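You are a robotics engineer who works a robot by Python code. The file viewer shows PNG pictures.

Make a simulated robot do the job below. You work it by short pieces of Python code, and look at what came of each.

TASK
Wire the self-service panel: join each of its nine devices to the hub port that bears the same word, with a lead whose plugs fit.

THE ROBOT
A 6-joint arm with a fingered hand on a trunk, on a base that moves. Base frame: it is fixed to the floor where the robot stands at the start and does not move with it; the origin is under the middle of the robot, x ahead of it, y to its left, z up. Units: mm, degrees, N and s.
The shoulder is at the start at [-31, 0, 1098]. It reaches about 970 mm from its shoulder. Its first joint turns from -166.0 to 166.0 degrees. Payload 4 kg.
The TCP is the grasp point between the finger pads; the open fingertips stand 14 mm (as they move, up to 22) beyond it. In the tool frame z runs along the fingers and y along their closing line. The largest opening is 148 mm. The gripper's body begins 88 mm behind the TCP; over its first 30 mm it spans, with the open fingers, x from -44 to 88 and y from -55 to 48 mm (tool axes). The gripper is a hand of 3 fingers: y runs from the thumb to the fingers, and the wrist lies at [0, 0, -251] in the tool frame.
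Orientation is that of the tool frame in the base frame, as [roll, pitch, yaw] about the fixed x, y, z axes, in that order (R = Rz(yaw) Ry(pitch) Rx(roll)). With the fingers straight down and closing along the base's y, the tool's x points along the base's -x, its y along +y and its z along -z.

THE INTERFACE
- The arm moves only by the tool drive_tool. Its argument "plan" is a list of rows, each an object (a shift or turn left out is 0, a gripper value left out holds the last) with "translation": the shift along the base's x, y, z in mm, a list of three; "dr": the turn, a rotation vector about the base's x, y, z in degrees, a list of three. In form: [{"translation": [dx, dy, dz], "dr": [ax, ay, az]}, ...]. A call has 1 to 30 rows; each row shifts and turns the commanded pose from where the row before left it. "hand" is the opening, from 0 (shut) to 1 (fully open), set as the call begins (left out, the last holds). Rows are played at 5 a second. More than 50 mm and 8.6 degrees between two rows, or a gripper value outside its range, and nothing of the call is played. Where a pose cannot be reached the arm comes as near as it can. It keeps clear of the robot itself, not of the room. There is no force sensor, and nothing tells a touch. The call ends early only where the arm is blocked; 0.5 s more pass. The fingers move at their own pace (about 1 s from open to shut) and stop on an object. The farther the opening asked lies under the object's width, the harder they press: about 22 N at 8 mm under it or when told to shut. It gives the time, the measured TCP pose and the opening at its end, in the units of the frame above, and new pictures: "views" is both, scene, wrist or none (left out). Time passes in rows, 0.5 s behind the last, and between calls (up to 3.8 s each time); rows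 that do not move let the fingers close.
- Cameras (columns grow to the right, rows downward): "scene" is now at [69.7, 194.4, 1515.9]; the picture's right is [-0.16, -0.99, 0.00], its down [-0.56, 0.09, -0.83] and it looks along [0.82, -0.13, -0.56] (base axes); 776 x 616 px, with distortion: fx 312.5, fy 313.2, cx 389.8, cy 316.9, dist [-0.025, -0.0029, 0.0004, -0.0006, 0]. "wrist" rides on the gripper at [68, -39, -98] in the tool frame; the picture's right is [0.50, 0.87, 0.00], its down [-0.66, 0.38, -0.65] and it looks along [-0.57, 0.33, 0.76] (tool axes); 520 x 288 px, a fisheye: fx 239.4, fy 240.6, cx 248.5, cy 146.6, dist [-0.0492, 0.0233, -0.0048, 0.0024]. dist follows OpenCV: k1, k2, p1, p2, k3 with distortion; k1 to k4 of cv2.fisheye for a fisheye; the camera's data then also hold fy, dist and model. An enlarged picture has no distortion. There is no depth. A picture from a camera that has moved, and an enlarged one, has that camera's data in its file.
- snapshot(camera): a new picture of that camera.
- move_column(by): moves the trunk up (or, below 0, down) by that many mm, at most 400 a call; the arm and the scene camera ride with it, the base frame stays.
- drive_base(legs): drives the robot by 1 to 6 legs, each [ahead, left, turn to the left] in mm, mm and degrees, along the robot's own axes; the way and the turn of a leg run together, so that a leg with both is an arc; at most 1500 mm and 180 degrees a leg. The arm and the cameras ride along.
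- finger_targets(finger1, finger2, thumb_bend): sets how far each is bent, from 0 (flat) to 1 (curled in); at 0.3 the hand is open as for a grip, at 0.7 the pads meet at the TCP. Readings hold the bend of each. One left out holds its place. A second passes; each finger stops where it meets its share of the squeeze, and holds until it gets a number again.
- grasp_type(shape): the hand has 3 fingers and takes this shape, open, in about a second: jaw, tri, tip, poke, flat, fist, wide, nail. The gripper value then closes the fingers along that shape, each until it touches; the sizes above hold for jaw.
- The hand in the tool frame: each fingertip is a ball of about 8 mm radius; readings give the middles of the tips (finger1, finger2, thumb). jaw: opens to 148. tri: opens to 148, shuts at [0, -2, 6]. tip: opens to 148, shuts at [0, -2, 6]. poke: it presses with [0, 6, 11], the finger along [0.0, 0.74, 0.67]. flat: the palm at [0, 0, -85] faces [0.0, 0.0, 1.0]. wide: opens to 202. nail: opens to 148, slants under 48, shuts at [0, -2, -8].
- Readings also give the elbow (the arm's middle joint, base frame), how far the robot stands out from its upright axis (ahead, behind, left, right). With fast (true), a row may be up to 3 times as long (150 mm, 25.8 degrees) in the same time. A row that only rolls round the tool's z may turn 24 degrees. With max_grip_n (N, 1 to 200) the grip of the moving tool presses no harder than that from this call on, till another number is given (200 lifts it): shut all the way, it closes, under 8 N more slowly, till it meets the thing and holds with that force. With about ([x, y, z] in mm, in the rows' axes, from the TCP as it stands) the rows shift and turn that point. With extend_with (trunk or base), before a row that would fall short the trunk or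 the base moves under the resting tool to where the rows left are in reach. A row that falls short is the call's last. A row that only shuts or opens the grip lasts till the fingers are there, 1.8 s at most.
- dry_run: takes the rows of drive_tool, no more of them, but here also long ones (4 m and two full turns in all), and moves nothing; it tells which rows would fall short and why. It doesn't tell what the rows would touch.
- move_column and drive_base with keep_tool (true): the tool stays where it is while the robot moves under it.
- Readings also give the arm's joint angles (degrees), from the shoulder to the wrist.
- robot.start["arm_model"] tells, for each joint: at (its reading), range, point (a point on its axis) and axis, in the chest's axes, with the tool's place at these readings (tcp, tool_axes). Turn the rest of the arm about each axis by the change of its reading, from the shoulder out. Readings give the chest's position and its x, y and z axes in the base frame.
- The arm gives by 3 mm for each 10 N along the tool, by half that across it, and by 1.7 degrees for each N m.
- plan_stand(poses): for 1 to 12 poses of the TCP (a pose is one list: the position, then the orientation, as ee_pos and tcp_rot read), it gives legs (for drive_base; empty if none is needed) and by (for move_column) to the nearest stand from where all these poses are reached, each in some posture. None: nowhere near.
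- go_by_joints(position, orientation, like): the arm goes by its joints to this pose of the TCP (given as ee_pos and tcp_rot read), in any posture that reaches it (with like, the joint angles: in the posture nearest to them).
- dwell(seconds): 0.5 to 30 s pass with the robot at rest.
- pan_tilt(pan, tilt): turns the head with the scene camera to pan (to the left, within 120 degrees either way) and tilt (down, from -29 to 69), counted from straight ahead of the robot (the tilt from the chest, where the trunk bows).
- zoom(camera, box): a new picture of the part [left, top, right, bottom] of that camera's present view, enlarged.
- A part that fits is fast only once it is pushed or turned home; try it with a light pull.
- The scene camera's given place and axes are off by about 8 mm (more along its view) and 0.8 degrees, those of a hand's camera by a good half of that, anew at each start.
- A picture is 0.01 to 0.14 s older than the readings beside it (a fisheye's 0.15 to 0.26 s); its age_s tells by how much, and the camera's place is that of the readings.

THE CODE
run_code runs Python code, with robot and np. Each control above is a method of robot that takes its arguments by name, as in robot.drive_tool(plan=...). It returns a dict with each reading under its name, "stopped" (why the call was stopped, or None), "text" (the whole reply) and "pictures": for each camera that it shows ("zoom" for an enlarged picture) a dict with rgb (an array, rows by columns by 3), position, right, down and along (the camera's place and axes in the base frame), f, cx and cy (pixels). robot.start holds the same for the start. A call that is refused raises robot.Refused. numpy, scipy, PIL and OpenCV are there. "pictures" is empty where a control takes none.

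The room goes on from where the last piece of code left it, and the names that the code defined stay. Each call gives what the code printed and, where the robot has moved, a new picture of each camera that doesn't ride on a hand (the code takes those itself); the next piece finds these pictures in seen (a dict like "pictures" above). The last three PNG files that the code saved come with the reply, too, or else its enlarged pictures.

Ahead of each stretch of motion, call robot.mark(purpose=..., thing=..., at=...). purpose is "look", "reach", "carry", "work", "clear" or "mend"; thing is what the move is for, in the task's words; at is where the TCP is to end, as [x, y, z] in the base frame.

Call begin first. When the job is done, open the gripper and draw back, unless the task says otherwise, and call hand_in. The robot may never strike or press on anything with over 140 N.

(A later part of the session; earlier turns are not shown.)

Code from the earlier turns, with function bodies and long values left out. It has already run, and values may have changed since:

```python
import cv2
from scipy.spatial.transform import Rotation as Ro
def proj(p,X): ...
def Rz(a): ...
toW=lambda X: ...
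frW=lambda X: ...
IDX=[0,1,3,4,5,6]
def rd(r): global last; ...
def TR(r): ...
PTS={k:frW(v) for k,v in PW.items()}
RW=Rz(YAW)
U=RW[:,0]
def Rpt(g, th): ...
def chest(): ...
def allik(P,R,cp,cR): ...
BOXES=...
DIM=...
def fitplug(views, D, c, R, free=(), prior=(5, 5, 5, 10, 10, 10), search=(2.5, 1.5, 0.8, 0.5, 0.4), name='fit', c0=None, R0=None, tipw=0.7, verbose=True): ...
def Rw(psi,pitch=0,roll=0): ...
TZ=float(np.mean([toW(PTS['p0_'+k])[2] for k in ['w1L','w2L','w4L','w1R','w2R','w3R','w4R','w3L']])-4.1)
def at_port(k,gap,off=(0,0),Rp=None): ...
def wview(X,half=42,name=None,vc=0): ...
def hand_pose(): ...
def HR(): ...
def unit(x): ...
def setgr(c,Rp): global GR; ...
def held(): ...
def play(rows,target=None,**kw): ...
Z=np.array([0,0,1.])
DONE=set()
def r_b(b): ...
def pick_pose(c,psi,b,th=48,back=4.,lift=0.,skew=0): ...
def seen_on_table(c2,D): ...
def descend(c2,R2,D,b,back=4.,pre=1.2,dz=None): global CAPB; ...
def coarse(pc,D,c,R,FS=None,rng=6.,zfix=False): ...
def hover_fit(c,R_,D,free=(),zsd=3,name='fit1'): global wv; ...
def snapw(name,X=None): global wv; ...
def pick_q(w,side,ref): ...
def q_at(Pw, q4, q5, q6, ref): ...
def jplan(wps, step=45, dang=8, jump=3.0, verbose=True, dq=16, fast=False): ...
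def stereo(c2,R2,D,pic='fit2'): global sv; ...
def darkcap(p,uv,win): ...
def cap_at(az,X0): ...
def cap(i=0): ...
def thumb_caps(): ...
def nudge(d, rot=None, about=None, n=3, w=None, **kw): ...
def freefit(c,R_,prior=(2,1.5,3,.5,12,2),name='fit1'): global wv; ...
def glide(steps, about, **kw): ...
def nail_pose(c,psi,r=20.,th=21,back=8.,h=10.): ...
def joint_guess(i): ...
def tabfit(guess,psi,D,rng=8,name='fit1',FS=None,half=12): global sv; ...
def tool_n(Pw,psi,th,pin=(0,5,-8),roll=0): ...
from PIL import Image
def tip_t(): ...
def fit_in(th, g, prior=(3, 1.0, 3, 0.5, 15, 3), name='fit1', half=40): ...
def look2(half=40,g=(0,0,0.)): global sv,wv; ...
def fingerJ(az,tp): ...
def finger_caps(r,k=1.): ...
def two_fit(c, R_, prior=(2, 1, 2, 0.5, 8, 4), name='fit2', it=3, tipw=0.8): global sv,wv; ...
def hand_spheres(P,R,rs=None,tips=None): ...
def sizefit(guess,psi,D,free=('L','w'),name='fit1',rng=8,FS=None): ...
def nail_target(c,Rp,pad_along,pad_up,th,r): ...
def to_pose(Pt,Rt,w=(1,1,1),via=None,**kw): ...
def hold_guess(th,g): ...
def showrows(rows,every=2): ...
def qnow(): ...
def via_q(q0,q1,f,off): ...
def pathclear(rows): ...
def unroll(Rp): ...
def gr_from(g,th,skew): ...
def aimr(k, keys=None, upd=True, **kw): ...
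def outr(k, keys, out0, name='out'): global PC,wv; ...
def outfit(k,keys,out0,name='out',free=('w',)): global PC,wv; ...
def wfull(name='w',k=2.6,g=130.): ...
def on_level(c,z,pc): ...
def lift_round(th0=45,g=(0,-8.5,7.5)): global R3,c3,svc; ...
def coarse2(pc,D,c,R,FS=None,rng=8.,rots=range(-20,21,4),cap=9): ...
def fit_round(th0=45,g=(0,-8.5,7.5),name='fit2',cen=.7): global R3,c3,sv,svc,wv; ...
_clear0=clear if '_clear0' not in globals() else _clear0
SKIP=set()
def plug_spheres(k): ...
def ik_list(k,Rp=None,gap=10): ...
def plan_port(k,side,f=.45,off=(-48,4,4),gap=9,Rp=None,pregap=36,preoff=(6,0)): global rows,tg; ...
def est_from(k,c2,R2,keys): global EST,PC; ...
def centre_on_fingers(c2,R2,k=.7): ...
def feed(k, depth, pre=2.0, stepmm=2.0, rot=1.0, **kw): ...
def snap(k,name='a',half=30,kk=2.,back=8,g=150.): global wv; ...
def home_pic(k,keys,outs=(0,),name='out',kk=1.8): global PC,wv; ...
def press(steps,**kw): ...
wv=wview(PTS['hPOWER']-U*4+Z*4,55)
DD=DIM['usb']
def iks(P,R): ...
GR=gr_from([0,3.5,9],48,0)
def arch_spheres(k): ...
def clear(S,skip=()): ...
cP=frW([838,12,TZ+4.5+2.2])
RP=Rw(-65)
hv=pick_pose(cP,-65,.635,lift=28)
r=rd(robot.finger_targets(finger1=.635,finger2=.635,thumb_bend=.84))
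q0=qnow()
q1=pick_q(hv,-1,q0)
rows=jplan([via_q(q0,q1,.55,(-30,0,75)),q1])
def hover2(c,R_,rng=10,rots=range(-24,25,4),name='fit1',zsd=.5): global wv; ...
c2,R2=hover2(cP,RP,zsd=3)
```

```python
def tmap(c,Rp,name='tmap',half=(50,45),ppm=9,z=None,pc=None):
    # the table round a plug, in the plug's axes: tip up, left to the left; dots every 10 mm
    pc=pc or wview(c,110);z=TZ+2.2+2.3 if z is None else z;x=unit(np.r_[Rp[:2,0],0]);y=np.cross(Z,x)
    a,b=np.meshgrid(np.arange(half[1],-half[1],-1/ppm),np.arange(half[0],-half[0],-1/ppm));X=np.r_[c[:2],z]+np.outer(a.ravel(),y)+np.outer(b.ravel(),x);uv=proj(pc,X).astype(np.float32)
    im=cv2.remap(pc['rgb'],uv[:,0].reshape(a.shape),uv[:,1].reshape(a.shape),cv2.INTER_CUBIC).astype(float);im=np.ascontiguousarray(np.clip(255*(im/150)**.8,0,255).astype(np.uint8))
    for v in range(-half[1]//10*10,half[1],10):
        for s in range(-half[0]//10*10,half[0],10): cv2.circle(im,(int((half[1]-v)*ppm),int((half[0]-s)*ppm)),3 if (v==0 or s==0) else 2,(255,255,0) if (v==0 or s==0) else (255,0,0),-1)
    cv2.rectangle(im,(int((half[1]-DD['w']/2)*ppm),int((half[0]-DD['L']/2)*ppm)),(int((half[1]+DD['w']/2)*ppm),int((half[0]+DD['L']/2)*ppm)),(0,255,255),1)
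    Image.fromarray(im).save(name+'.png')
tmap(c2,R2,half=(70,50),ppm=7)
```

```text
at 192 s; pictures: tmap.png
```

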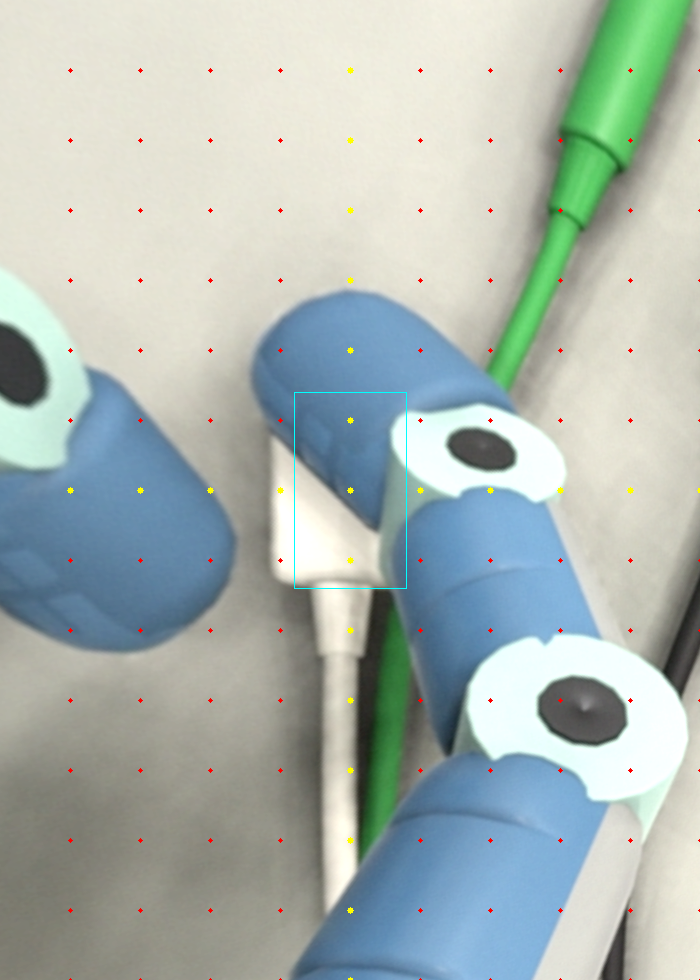

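```python
def ball_target(c,Rp,along,up,b,th=48,lat=0.):
    psi=np.degrees(np.arctan2(toW(Rp[:,0])[1],toW(Rp[:,0])[0]));R=RW@Rz(psi)@Rpt(-90,th);A=RW@Rz(psi)
    return c+A[:,0]*along+A[:,1]*lat+Z*up-R@np.array([0,r_b(b)/2,6.]),R
to_pose(*ball_target(c2,R2,-8,13,.635,lat=-.5),w=(2,3,2))
c2,R2=hover2(c2,R2,rng=4,rots=range(-6,7,2),zsd=3);tmap(c2,R2,half=(50,45))
```

```text
t 193.0 asked [-3.6, 7.7, -19.7] left [-0.6, 0.0, 0.0] [-0.3, 0.0, 0.4] None
fit c [835.46, 14.66, 784.68] rpy [-0.0, 0.0, -73.9] {} n [67] sd [0.57, 0.36, 0.76, 0.47, 0.48, 0.5]
tips in plug [[-7.8, -18.8, 14.0], [-9.0, 16.2, 13.8]] seen - expected [1.2, -0.1, -1.0]
at 193 s; pictures: scene, fit1.png, tmap.png
```

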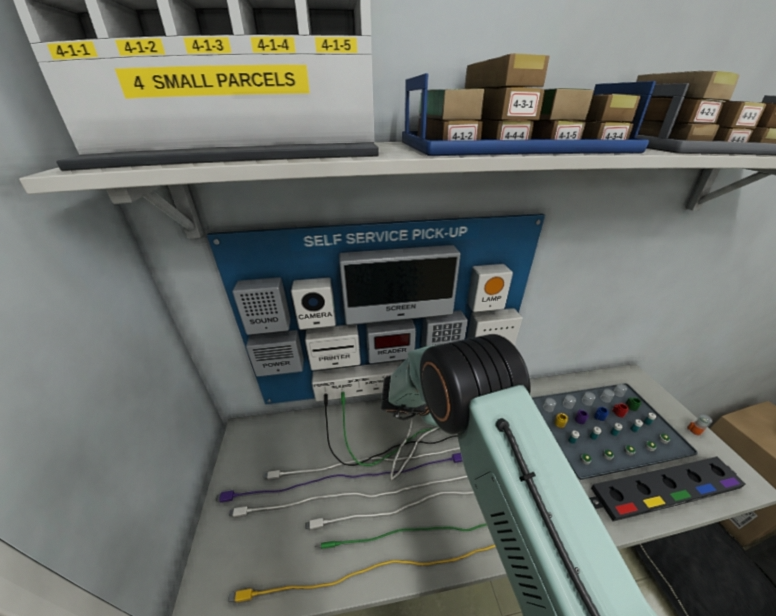

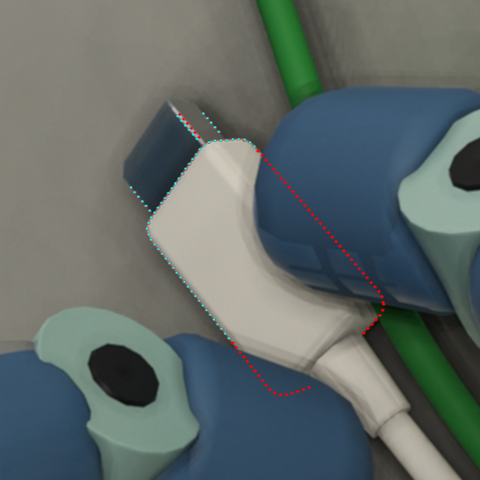

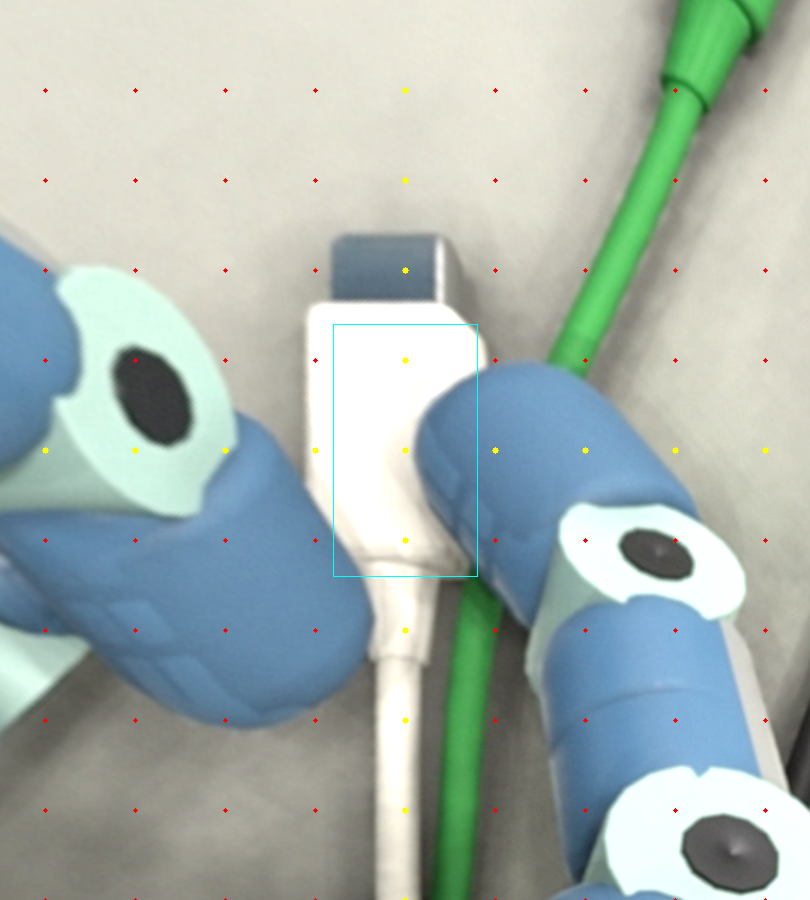

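```python
Pt,Rt=ball_target(c2,R2,-7.5,787.3-toW(c2)[2],.635,lat=-.6)
to_pose(Pt,Rt,w=(2,2,1));print(last['fingertips'])
r=rd(robot.finger_targets(finger1=.69,finger2=.69));print(r['time_s'],r['fingertips'],toW(r['ee_pos']))
def pinch_fit(c,R_,prior=(3,2,1,2,2,4),name='fit1'):
    global wv
    wv=wview(c+R_[:,0]*4,45);FS=finger_caps(HR(),.93);c1,R1=coarse2(wv,DD,c,R_,FS,rng=4,rots=range(-6,7,2))
    c2,R2,_=fitplug([(wv,FS)],DD,c1,R1,prior=prior,name=name,search=(1.5,1,.8,.5),tipw=.5,c0=c,R0=R_)
    P,R=hand_pose();d=R.T@R2[:,0];print('tips in plug',np.round((tip_t()@R.T+P-c2)@R2,1)[:2].tolist(),'th_eff',round(float(np.degrees(np.arctan2(d[2],-d[1]))),1),'skew',round(float(np.degrees(np.arcsin(d[0]))),1));return c2,R2
c3,R3=pinch_fit(c2,R2);wfull()
```

```text
t 194.1 asked [0.7, -0.5, -11.3] left [0.1, 0.2, -0.7] [0.3, -0.1, -0.2] None
[[17.6, 8.7, 6.1], [-17.6, 9.9, 6.0], [0.1, 16.0, -17.3]]
195.3 [[8.0, 3.2, 5.5], [-21.0, 7.0, 8.1], [0.3, 16.0, -18.5]] [833.8  18.1 800.1]
fit c [836.84, 9.24, 785.16] rpy [-1.0, -0.3, -69.1] {} n [30] sd [0.73, 0.58, 0.92, 1.95, 1.84, 1.98]
tips in plug [[-9.0, -8.5, 8.1], [-7.2, 20.5, 3.9]] th_eff 47.9 skew -4.6
at 196 s; pictures: scene, fit1.png, w.png
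```

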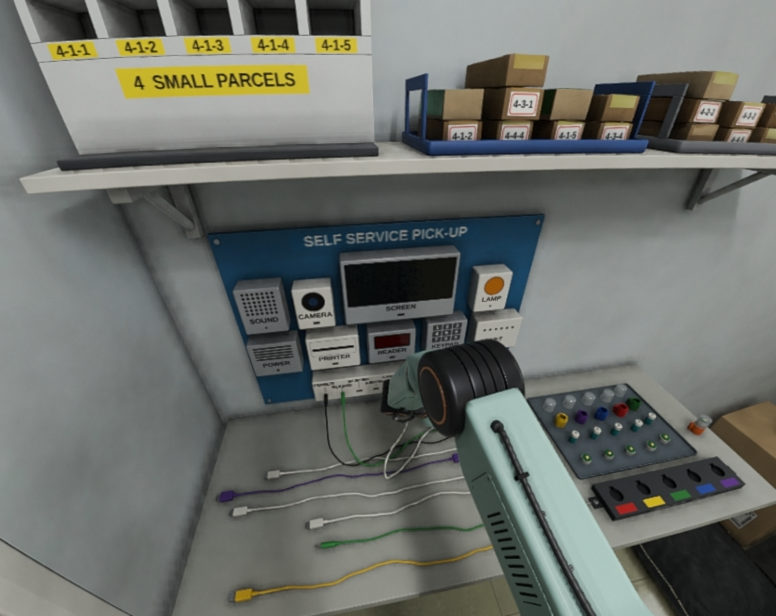

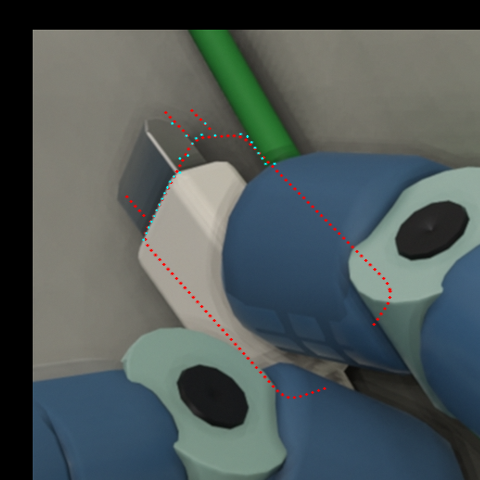

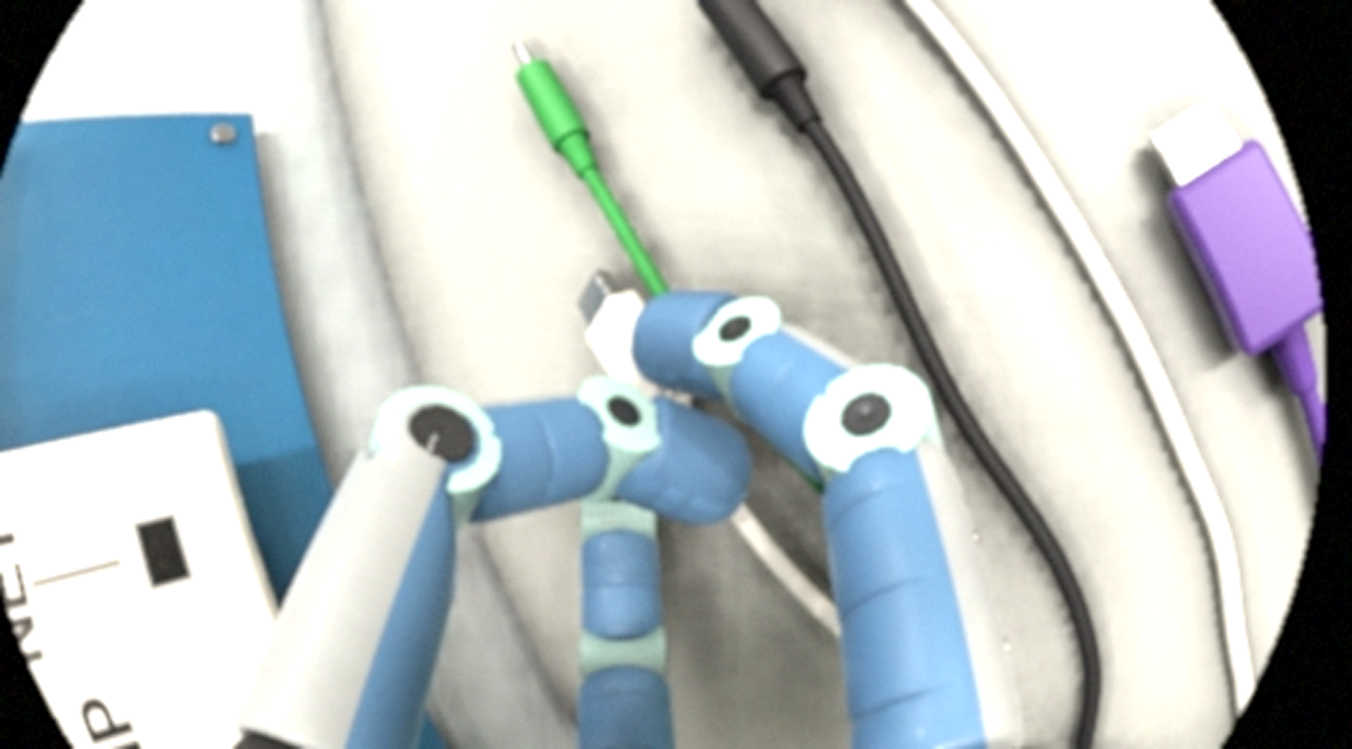

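```python
best=None;wv=wview(c2+R2[:,1]*6,40);FS=finger_caps(HR(),.93)
for ro in (-15,-25,-35):
    Rr=R2@Ro.from_euler('x',ro,degrees=True).as_matrix();c1,R1=coarse2(wv,DD,c2+R2[:,1]*6+Z*2,Rr,FS,rng=6,rots=range(-12,13,3))
    cc,RR_,_=fitplug([(wv,FS)],DD,c1,R1,prior=(5,5,2,10,6,8),name='t',search=(1.5,1,.8,.5),tipw=.7)
    P,R=hand_pose();print(np.round((tip_t()@R.T+P-cc)@RR_,1).tolist())
im=np.clip(255*(wv['rgb']/150.)**.7,0,255).astype(np.uint8);Image.fromarray(cv2.resize(im,None,fx=2.2,fy=2.2,interpolation=cv2.INTER_CUBIC)).save('a.png')
```

```text
fit c [839.91, 12.45, 786.85] rpy [-13.6, -0.7, -80.0] {} n [51] sd [0.9, 0.69, 1.22, 1.36, 1.13, 0.92]
[[-4.5, -14.6, 3.2], [-8.3, 14.4, 5.5], [-31.6, -11.6, 10.9]]
fit c [839.81, 12.52, 787.0] rpy [-13.8, -0.6, -80.1] {} n [51] sd [0.94, 0.72, 1.29, 1.38, 1.16, 0.94]
[[-4.4, -14.5, 3.0], [-8.3, 14.5, 5.4], [-31.5, -11.5, 10.7]]
fit c [839.8, 12.52, 787.01] rpy [-13.8, -0.6, -80.1] {} n [51] sd [0.97, 0.74, 1.33, 1.38, 1.18, 0.95]
[[-4.4, -14.5, 3.0], [-8.3, 14.5, 5.4], [-31.5, -11.5, 10.7]]
at 196 s; pictures: t.png, a.png
```

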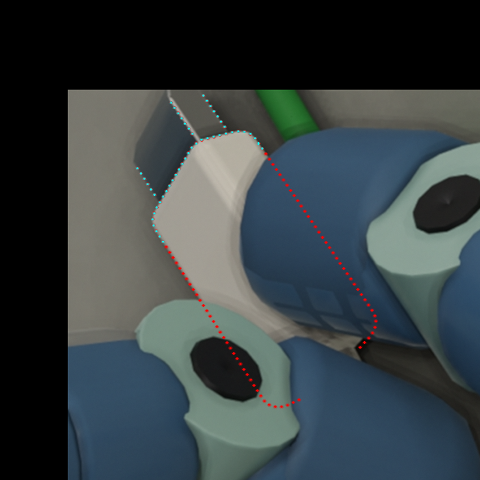

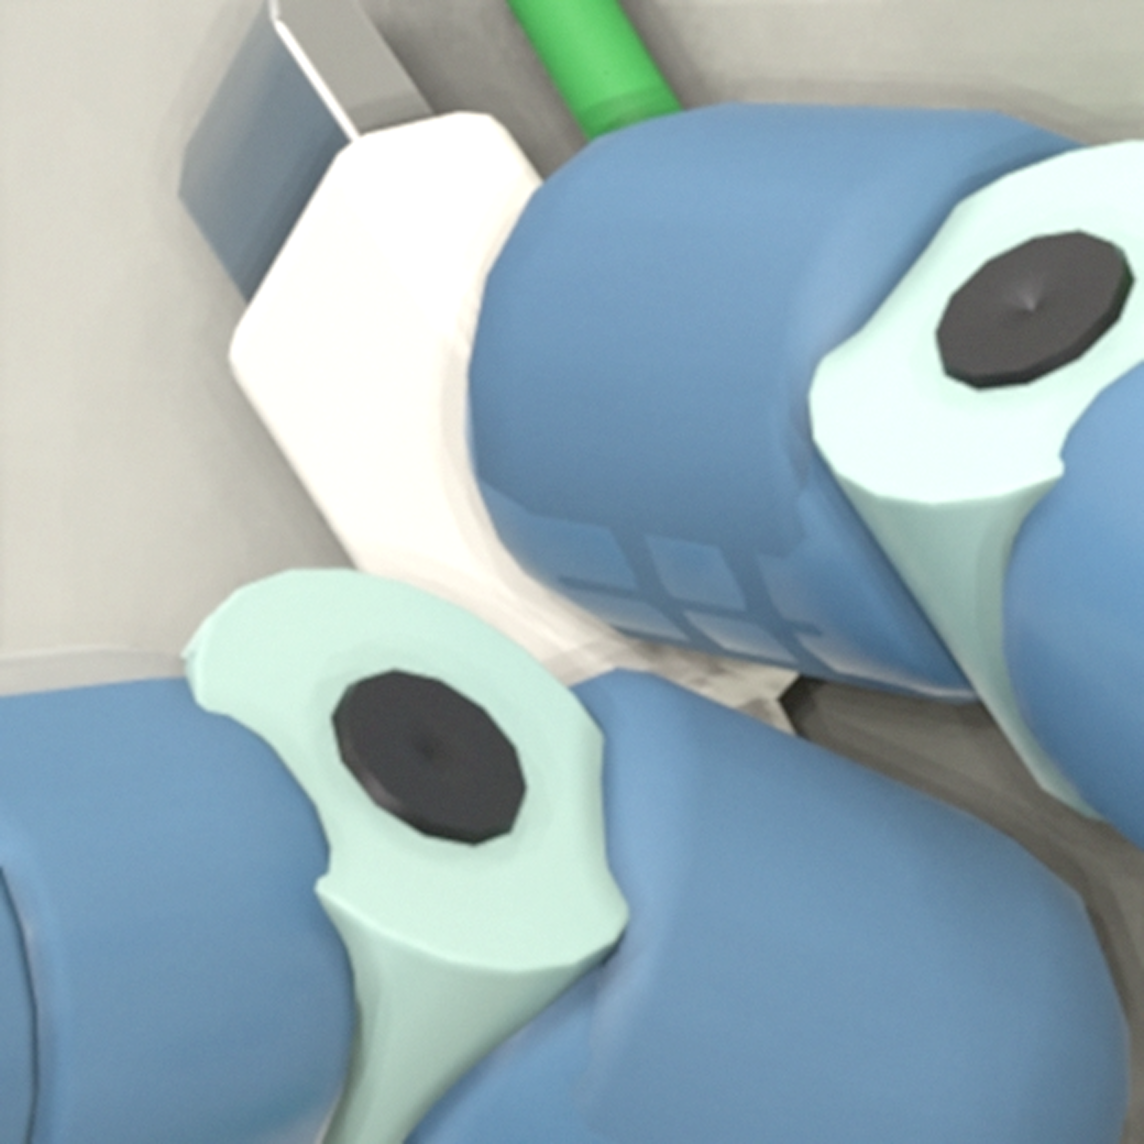

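```python
setgr(cc,RR_);robot.mark(purpose='carry',thing='white lead, plug for the PRINTER device',at=(PTS['dPRINTER']-U*35).tolist())
lf=toW(R2[:,1]);press([[0,0,2.5],lf*2+[0,0,4],lf*5+[0,0,5],lf*3+[0,0,3]])
c3,R3=pinch_fit(*held(),prior=(3,3,3,10,10,8));wfull()
```

```text
t 196.9 asked [9.6, 2.8, 14.5] got [11.2, 1.6, 13.9] None [[5.9, 6.4, 4.7], [-21.8, 9.3, 9.7], [0.4, 16.0, -19.9]]
fit c [851.7, 15.4, 799.18] rpy [-15.8, -0.9, -81.7] {} n [50] sd [0.98, 0.73, 1.37, 1.41, 1.34, 0.96]
tips in plug [[-5.8, -13.9, 2.5], [-8.0, 14.2, 4.8]] th_eff 47.3 skew 8.1
at 197 s; pictures: scene, fit1.png, w.png
```

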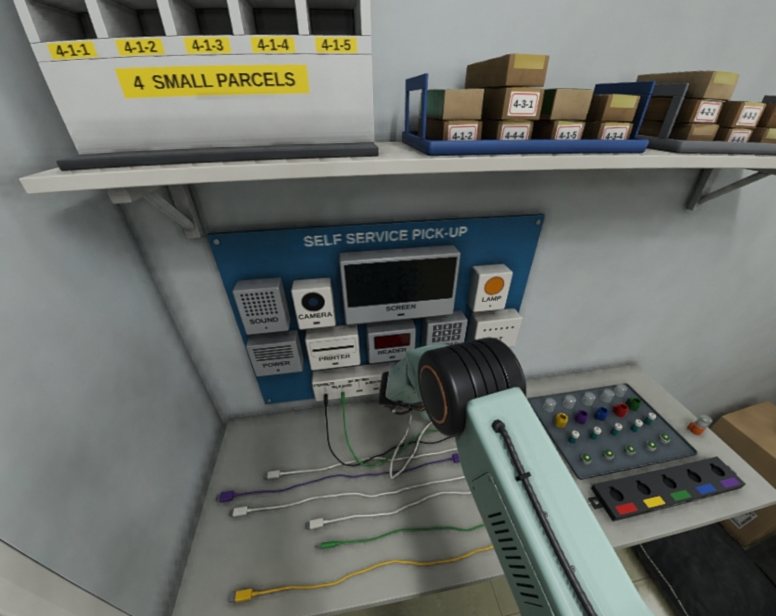

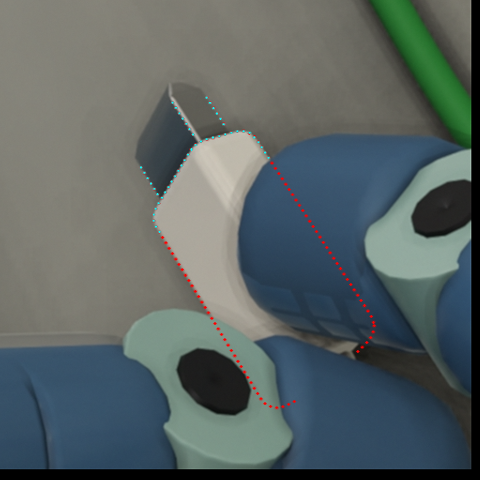

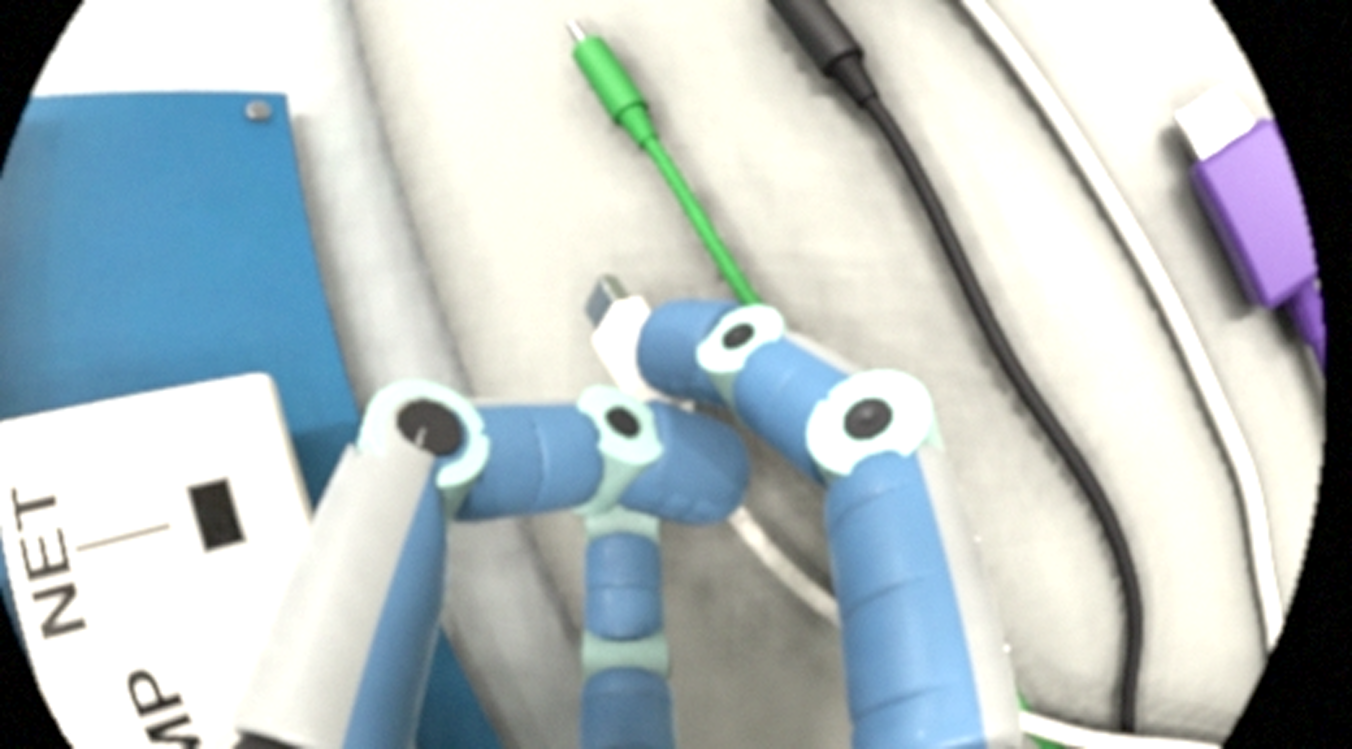

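```python
setgr(c3,R3);print(GR[0])
for gap in (-3.5,-7.8):
    print(gap,ik_list('dPRINTER',gap=gap),{k:v for k,v in clear(hand_spheres(*at_port('dPRINTER',gap),tips=last['fingertips'])).items() if v<40})
S=hand_spheres(*at_port('dPRINTER',-7.8),tips=last['fingertips']);i=np.argsort(-(S[:,0]+S[:,3]))[:5];print(i,S[i].round(0));print(BOXES)
```

```text
[-5.9  5.8 14.5]
-3.5 [[-17, 24, 106, -4, -9, -159]] {'low': 14.7, 'up': 39.6}
-7.8 [[-17, 24, 105, -6, -9, -158]] {'low': 10.4, 'up': 37.3}
[ 0 18 17 16  7] [[ 869.  317.  995.   10.]
 [ 865.  307. 1052.   12.]
 [ 865.  312. 1036.   12.]
 [ 865.  317. 1019.   11.]
 [ 866.  347.  998.   10.]]
{'hub': ([888.5, -12, 864], [940, 396, 944]), 'low': ([888.5, -140, 974], [940, 523, 1071]), 'up': ([888.5, -85, 1096], [940, 518, 1256]), 'wall': ([937, -2000, 0], [1100, 2000, 2500]), 'shelf': ([738, -1500, 1438], [950, 645, 1900]), 'table': ([478, -700, 740], [950, 660, 778.2]), 'lwall': ([-500, 670, 0], [950, 900, 2500]), 'tray': ([600, -570, 780], [870, -210, 825])}
at 197 s; pictures: none, as the robot has not moved
```

```python
print(last['bend'])
r=rd(robot.finger_targets(finger1=.665,finger2=.70));print(r['time_s'],r['fingertips'],r['bend'])
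c,R_=held();P,R=hand_pose();sh=(tip_t()[:2].mean(0)-np.array([-7.95,7.85,7.2]));c3,R3=pinch_fit(c+R@sh,R_,prior=(3,3,3,12,10,10));wfull()
```

```text
[0.7, 0.61, 0.86]
198.1 [[12.6, 9.7, 6.3], [-3.2, 4.9, 3.8], [0.2, 15.9, -16.0]] [0.66, 0.71, 0.89]
fit c [835.42, 10.87, 799.02] rpy [-26.2, -10.6, -83.9] {} n [57] sd [1.12, 1.01, 1.76, 1.6, 2.05, 1.32]
tips in plug [[-7.4, -4.6, 2.4], [-7.9, 7.2, 14.2]] th_eff 37.4 skew 10.1
at 198 s; pictures: scene, fit1.png, w.png
```

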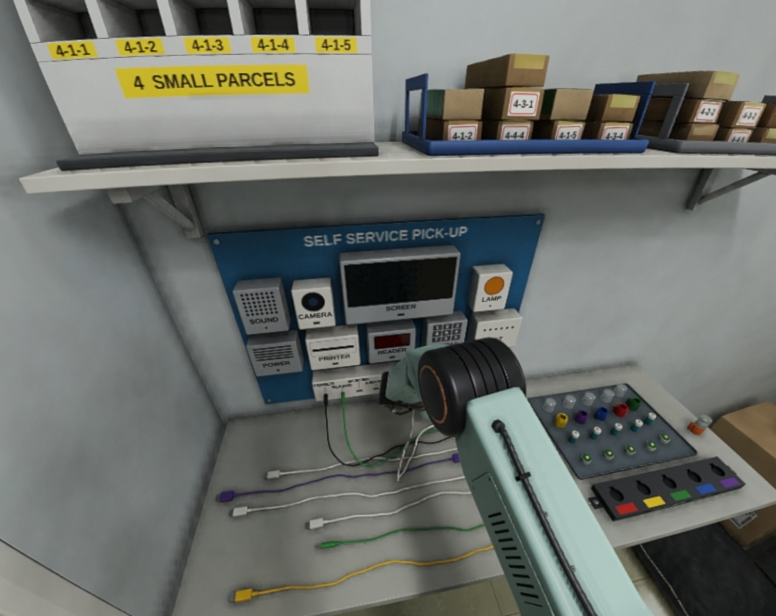

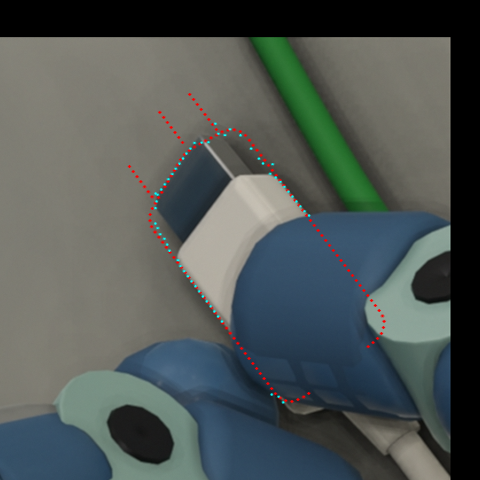

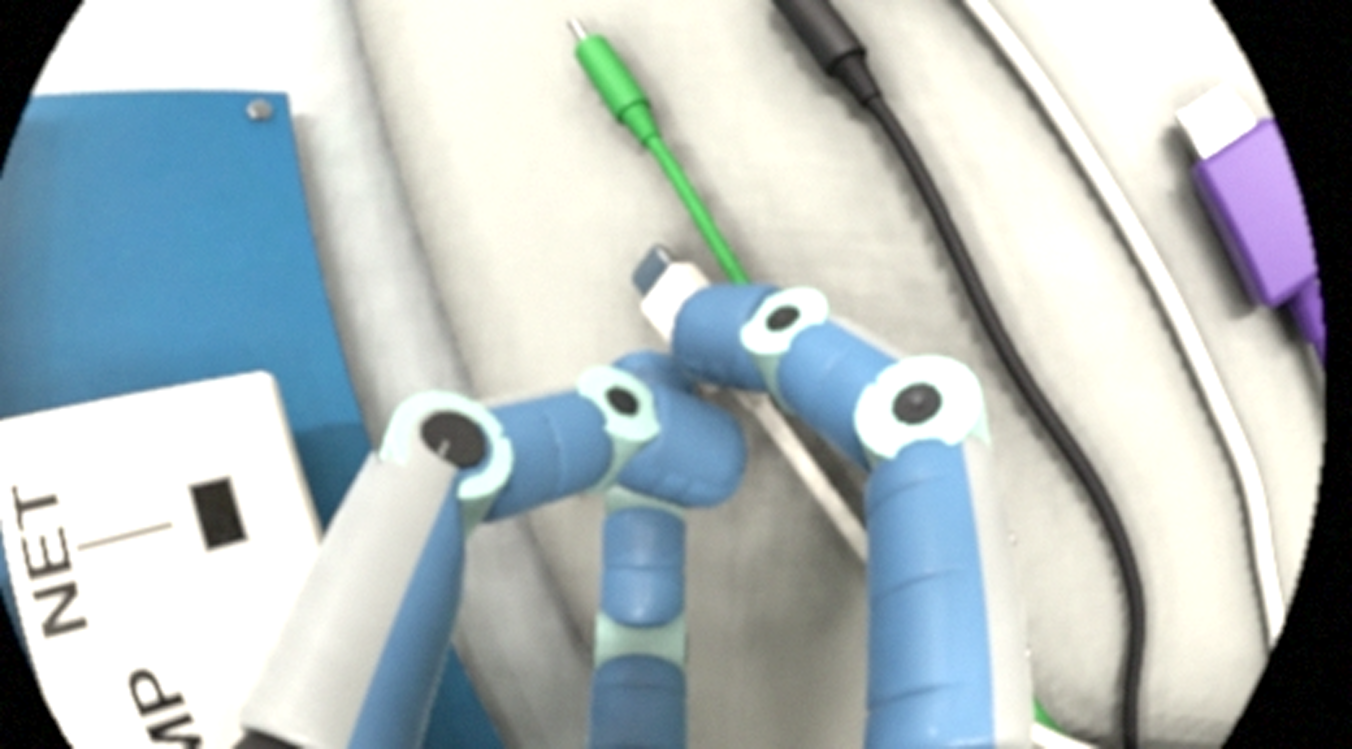

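```python
robot.mark(purpose='mend',thing='white lead, plug for the PRINTER device',at=frW([846,22,800]).tolist())
r=rd(robot.finger_targets(finger1=.65,finger2=.65));print(r['time_s'],r['fingertips'],r['bend'])
c2,R2=hover2(frW([846,12,784.8]),Rw(-82),rng=10,rots=range(-12,13,3),zsd=1.5);tmap(c2,R2,half=(50,45))
```

```text
199.4 [[15.3, 8.6, 6.4], [-14.6, 8.0, 6.6], [-0.1, 15.7, -16.6]] [0.65, 0.65, 0.84]
fit c [844.15, 10.54, 784.09] rpy [-0.0, 0.0, -76.1] {} n [88] sd [0.27, 0.18, 0.38, 0.46, 0.47, 0.39]
tips in plug [[-9.9, -13.0, 18.4], [-10.6, 16.9, 18.6]] seen - expected [-1.9, -1.5, -0.7]
at 199 s; pictures: scene, fit1.png, tmap.png
```

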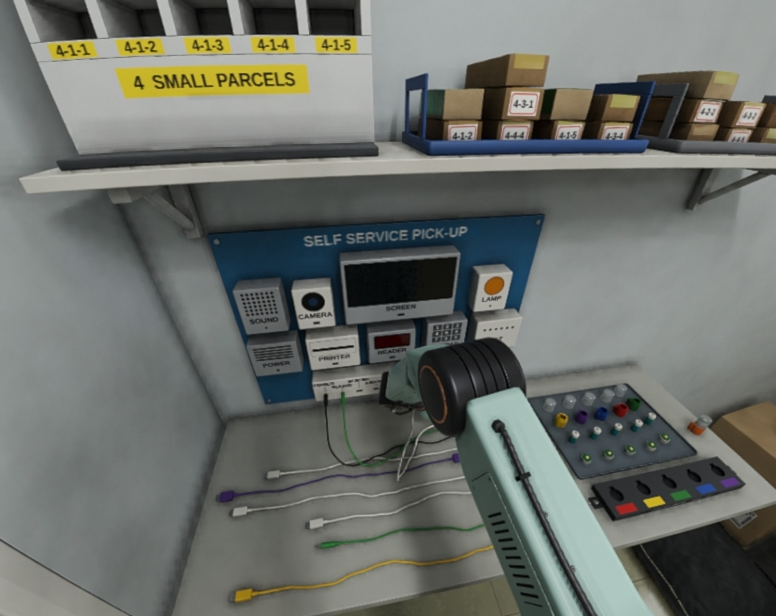

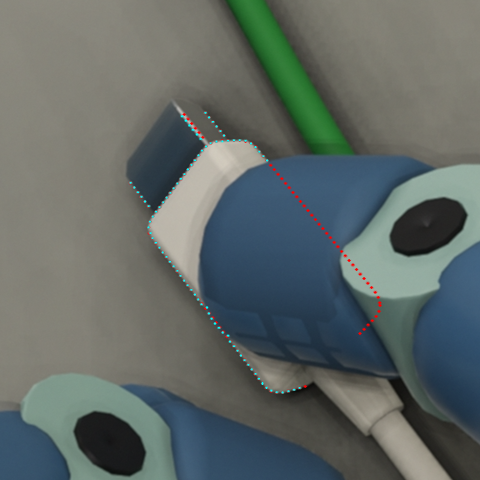

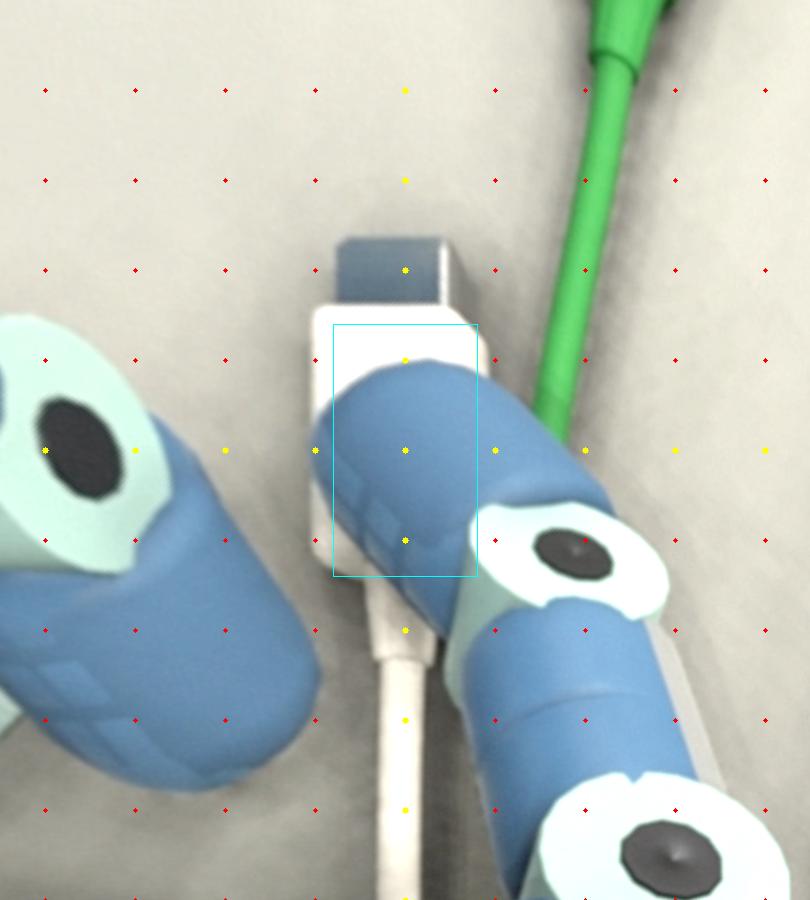

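```python
Pt,Rt=ball_target(c2,R2,-3.5,787.5-toW(c2)[2],.65,lat=0.3)
P,R=hand_pose();d=toW(Pt-P);dr=np.degrees(toW(Ro.from_matrix(Rt@R.T).as_rotvec()))
glide([((d[0],d[1],d[2]*.3),dr,2),((0,0,d[2]*.55),(0,0,0),2),((0,0,d[2]*.15),(0,0,0),1)],[0,0,0]);print(last['fingertips'])
c3,R3=pinch_fit(c2,R2,prior=(3,2,.5,2,2,4),name='fit2')
r=rd(robot.finger_targets(finger1=.69,finger2=.69));print(r['time_s'],r['fingertips'],r['bend'],toW(r['ee_pos']))
c3,R3=pinch_fit(c3,R3,prior=(3,2,1,6,4,4));look2(40)
```

```text
t 200.9 got [-0.8, -6.2, -13.2] asked [-0.1, -7.9, -15.0] None [0.66, 0.65, 0.86]
[[15.2, 7.3, 6.0], [-14.6, 8.0, 6.6], [-0.3, 16.1, -18.3]]
fit c [844.58, 11.55, 783.99] rpy [-0.8, 0.1, -76.2] {} n [48] sd [0.31, 0.21, 0.42, 1.23, 1.34, 0.8]
tips in plug [[-3.3, -15.8, 6.2], [-3.4, 14.0, 5.9]] th_eff 47.9 skew 0.1
201.8 [[10.0, 5.1, 7.8], [-14.5, 4.2, 10.0], [-0.3, 16.1, -18.3]] [0.67, 0.64, 0.87] [843.8  14.5 801.1]
fit c [846.59, 8.03, 784.08] rpy [-2.1, -1.0, -79.4] {} n [50] sd [0.57, 0.45, 0.75, 1.72, 1.66, 0.99]
tips in plug [[-3.6, -12.3, 6.9], [-2.8, 12.3, 7.1]] th_eff 46.9 skew 3.3
at 202 s; pictures: scene, fit2.png, fit1.png, two.png
```

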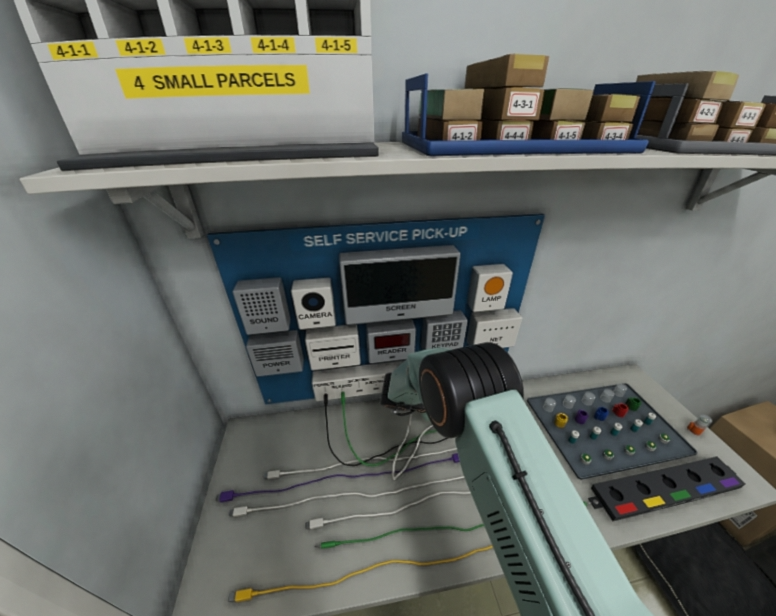

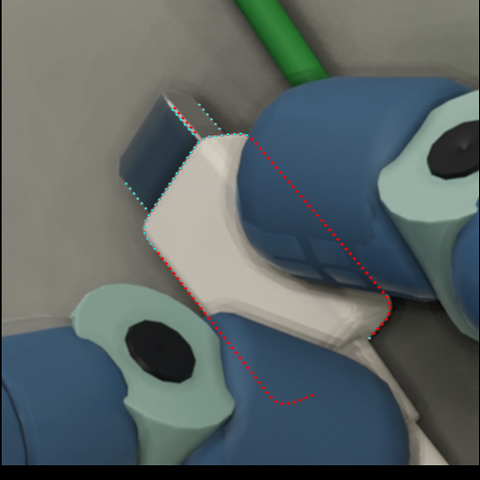

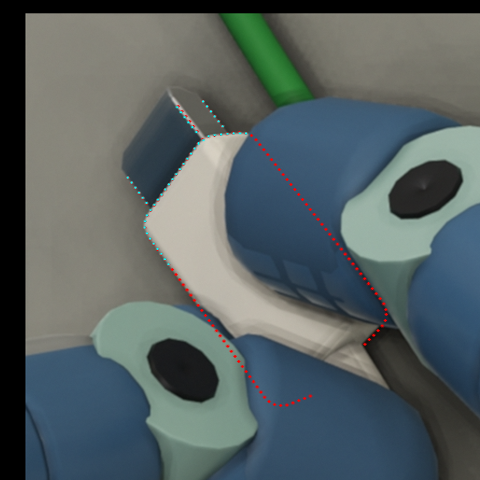

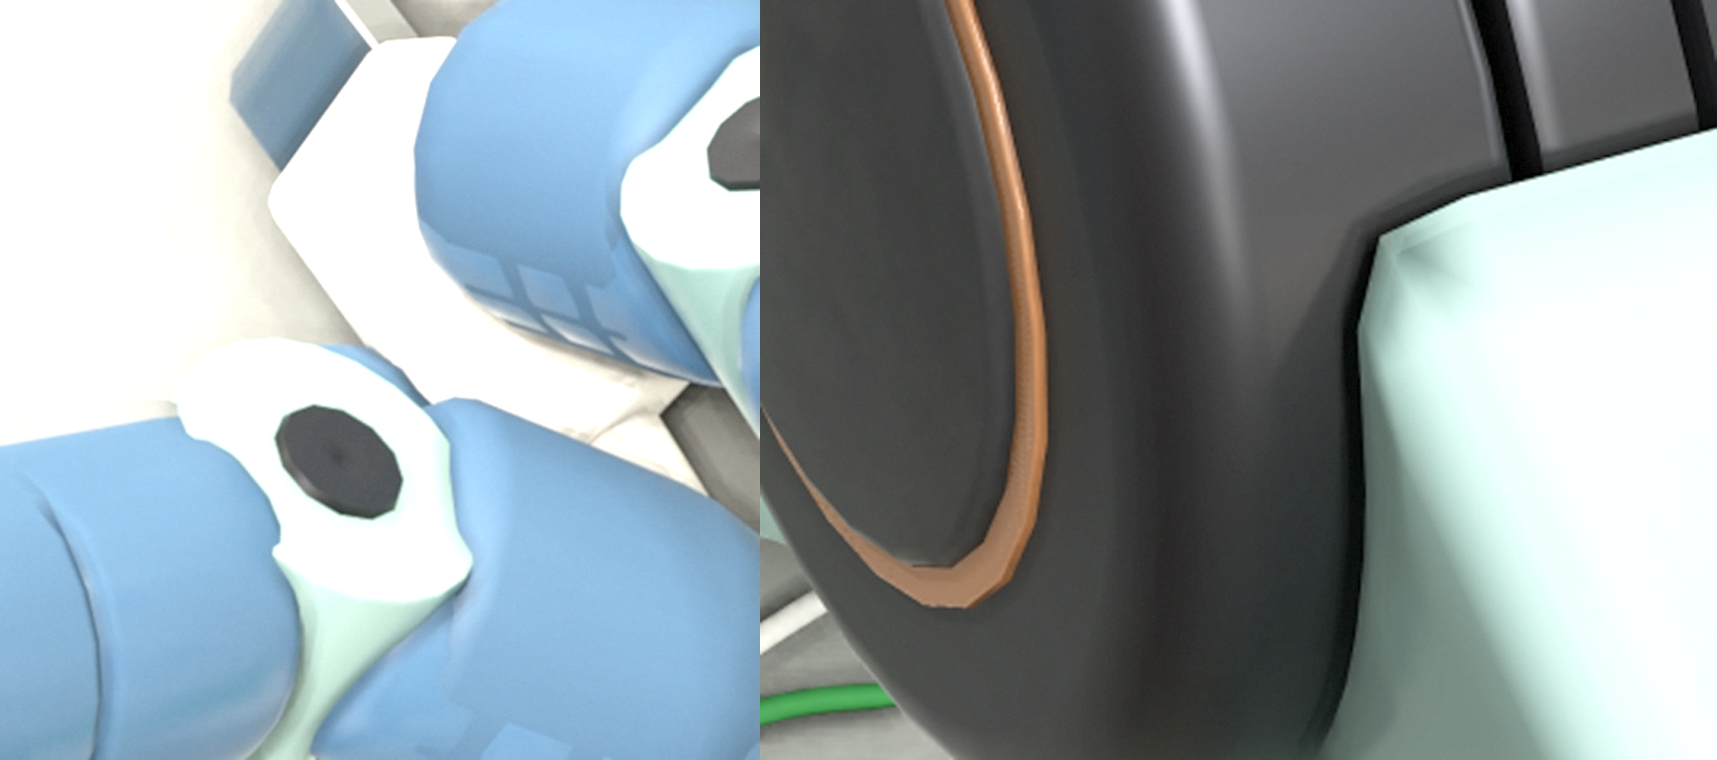

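```python
setgr(c3,R3);lf=toW(R3[:,1])
press([[0,0,2.6]+lf*1,lf*6+[0,0,.8],lf*8,lf*5])
c3,R3=pinch_fit(*held(),prior=(3,3,2,6,4,6));tmap(c3,R3)
```

```text
t 203.0 asked [19.6, 3.7, 2.7] got [18.2, 2.2, 2.5] None [[8.1, 7.6, 6.8], [-13.4, 2.0, 8.3], [-0.5, 16.4, -19.1]]
fit c [866.22, 11.97, 785.14] rpy [-3.5, -1.4, -86.8] {} n [55] sd [0.75, 0.57, 1.07, 1.35, 1.68, 0.94]
tips in plug [[-3.0, -13.0, 6.9], [-2.3, 8.8, 11.5]] th_eff 46.1 skew 11.0
at 203 s; pictures: scene, fit1.png, tmap.png
```

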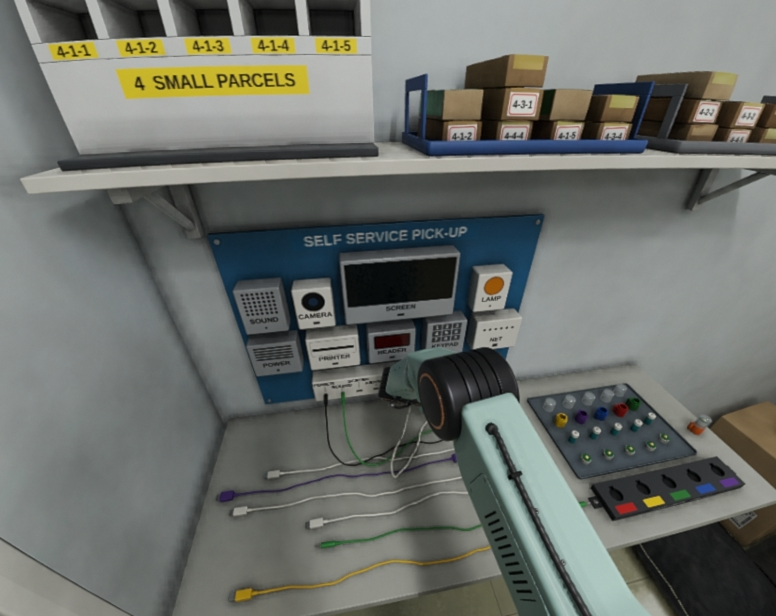

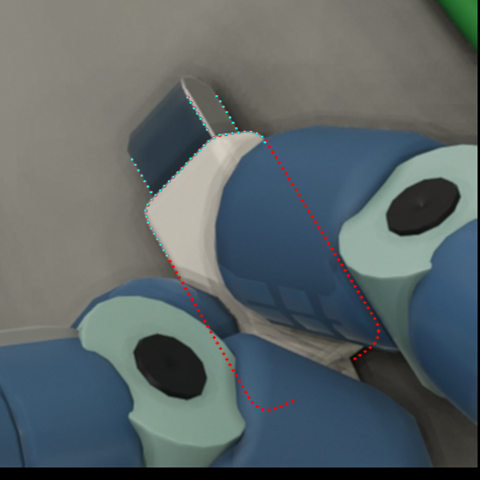

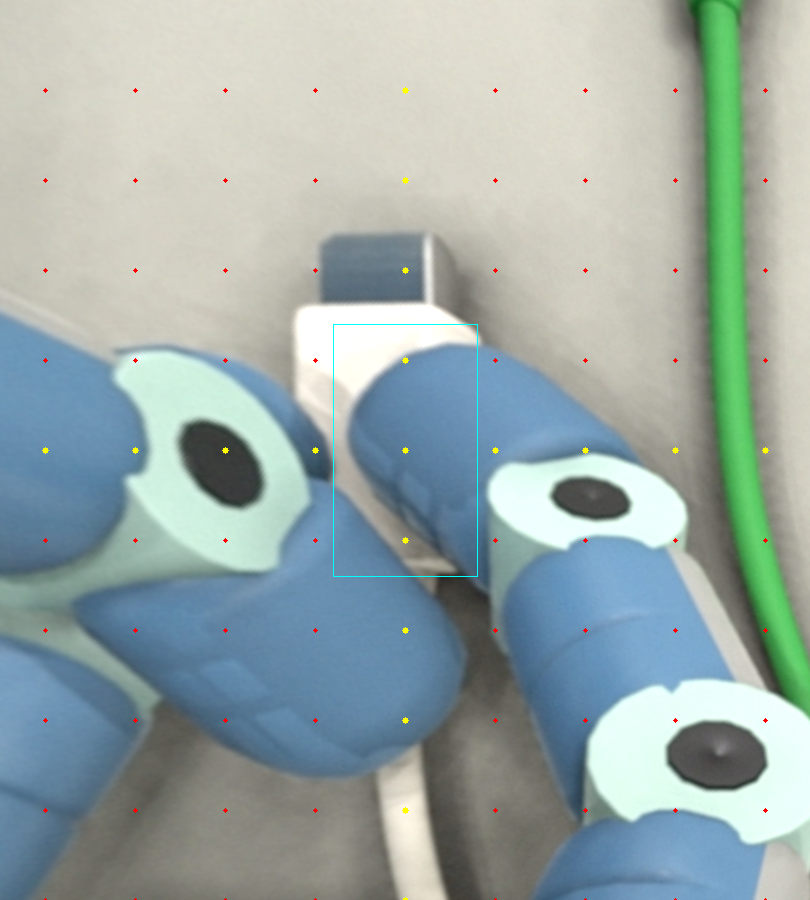

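```python
r=rd(robot.finger_targets(finger1=.648,finger2=.648));print(r['time_s'],r['fingertips'],r['bend'])
c2,R2=hover2(on_level(c3,784.1,wv),unroll(R3),rng=5,rots=range(-8,9,2),zsd=1.)
print({k:v for k,v in clear(hand_spheres(*TR(last),tips=last['fingertips'])).items() if v<40})
for psi in (-86,-81,-76):
    print(psi,{k:v for k,v in clear(hand_spheres(*ball_target(c2,Rw(psi),-4,3,.648),tips=last['fingertips'])).items() if v<40})
```

```text
204.4 [[16.8, 10.2, 6.3], [-15.1, 8.1, 6.5], [0.2, 15.4, -13.0]] [0.64, 0.64, 0.88]
fit c [871.2, 6.71, 783.88] rpy [-0.0, 0.0, -87.3] {} n [71] sd [0.53, 0.44, 0.75, 0.49, 0.49, 0.68]
tips in plug [[-9.0, -24.7, 4.8], [-14.0, 6.9, 6.7]] seen - expected [4.2, -5.0, -0.2]
{'hub': 5.0, 'low': 22.3, 'wall': 33.4, 'table': 0.7, 'plugs': -11.9, 'arch': -0.8}
-86 {'hub': -16.4, 'low': -20.4, 'wall': 15.5, 'table': -2.7, 'plugs': -17.3, 'arch': 21.2}
-81 {'hub': -8.4, 'low': -4.4, 'wall': 20.0, 'table': -2.7, 'plugs': -14.1, 'arch': 12.3}
-76 {'hub': -1.8, 'low': 11.6, 'wall': 24.8, 'table': -2.7, 'plugs': -11.1, 'arch': 4.9}
at 204 s; pictures: scene, fit1.png
```

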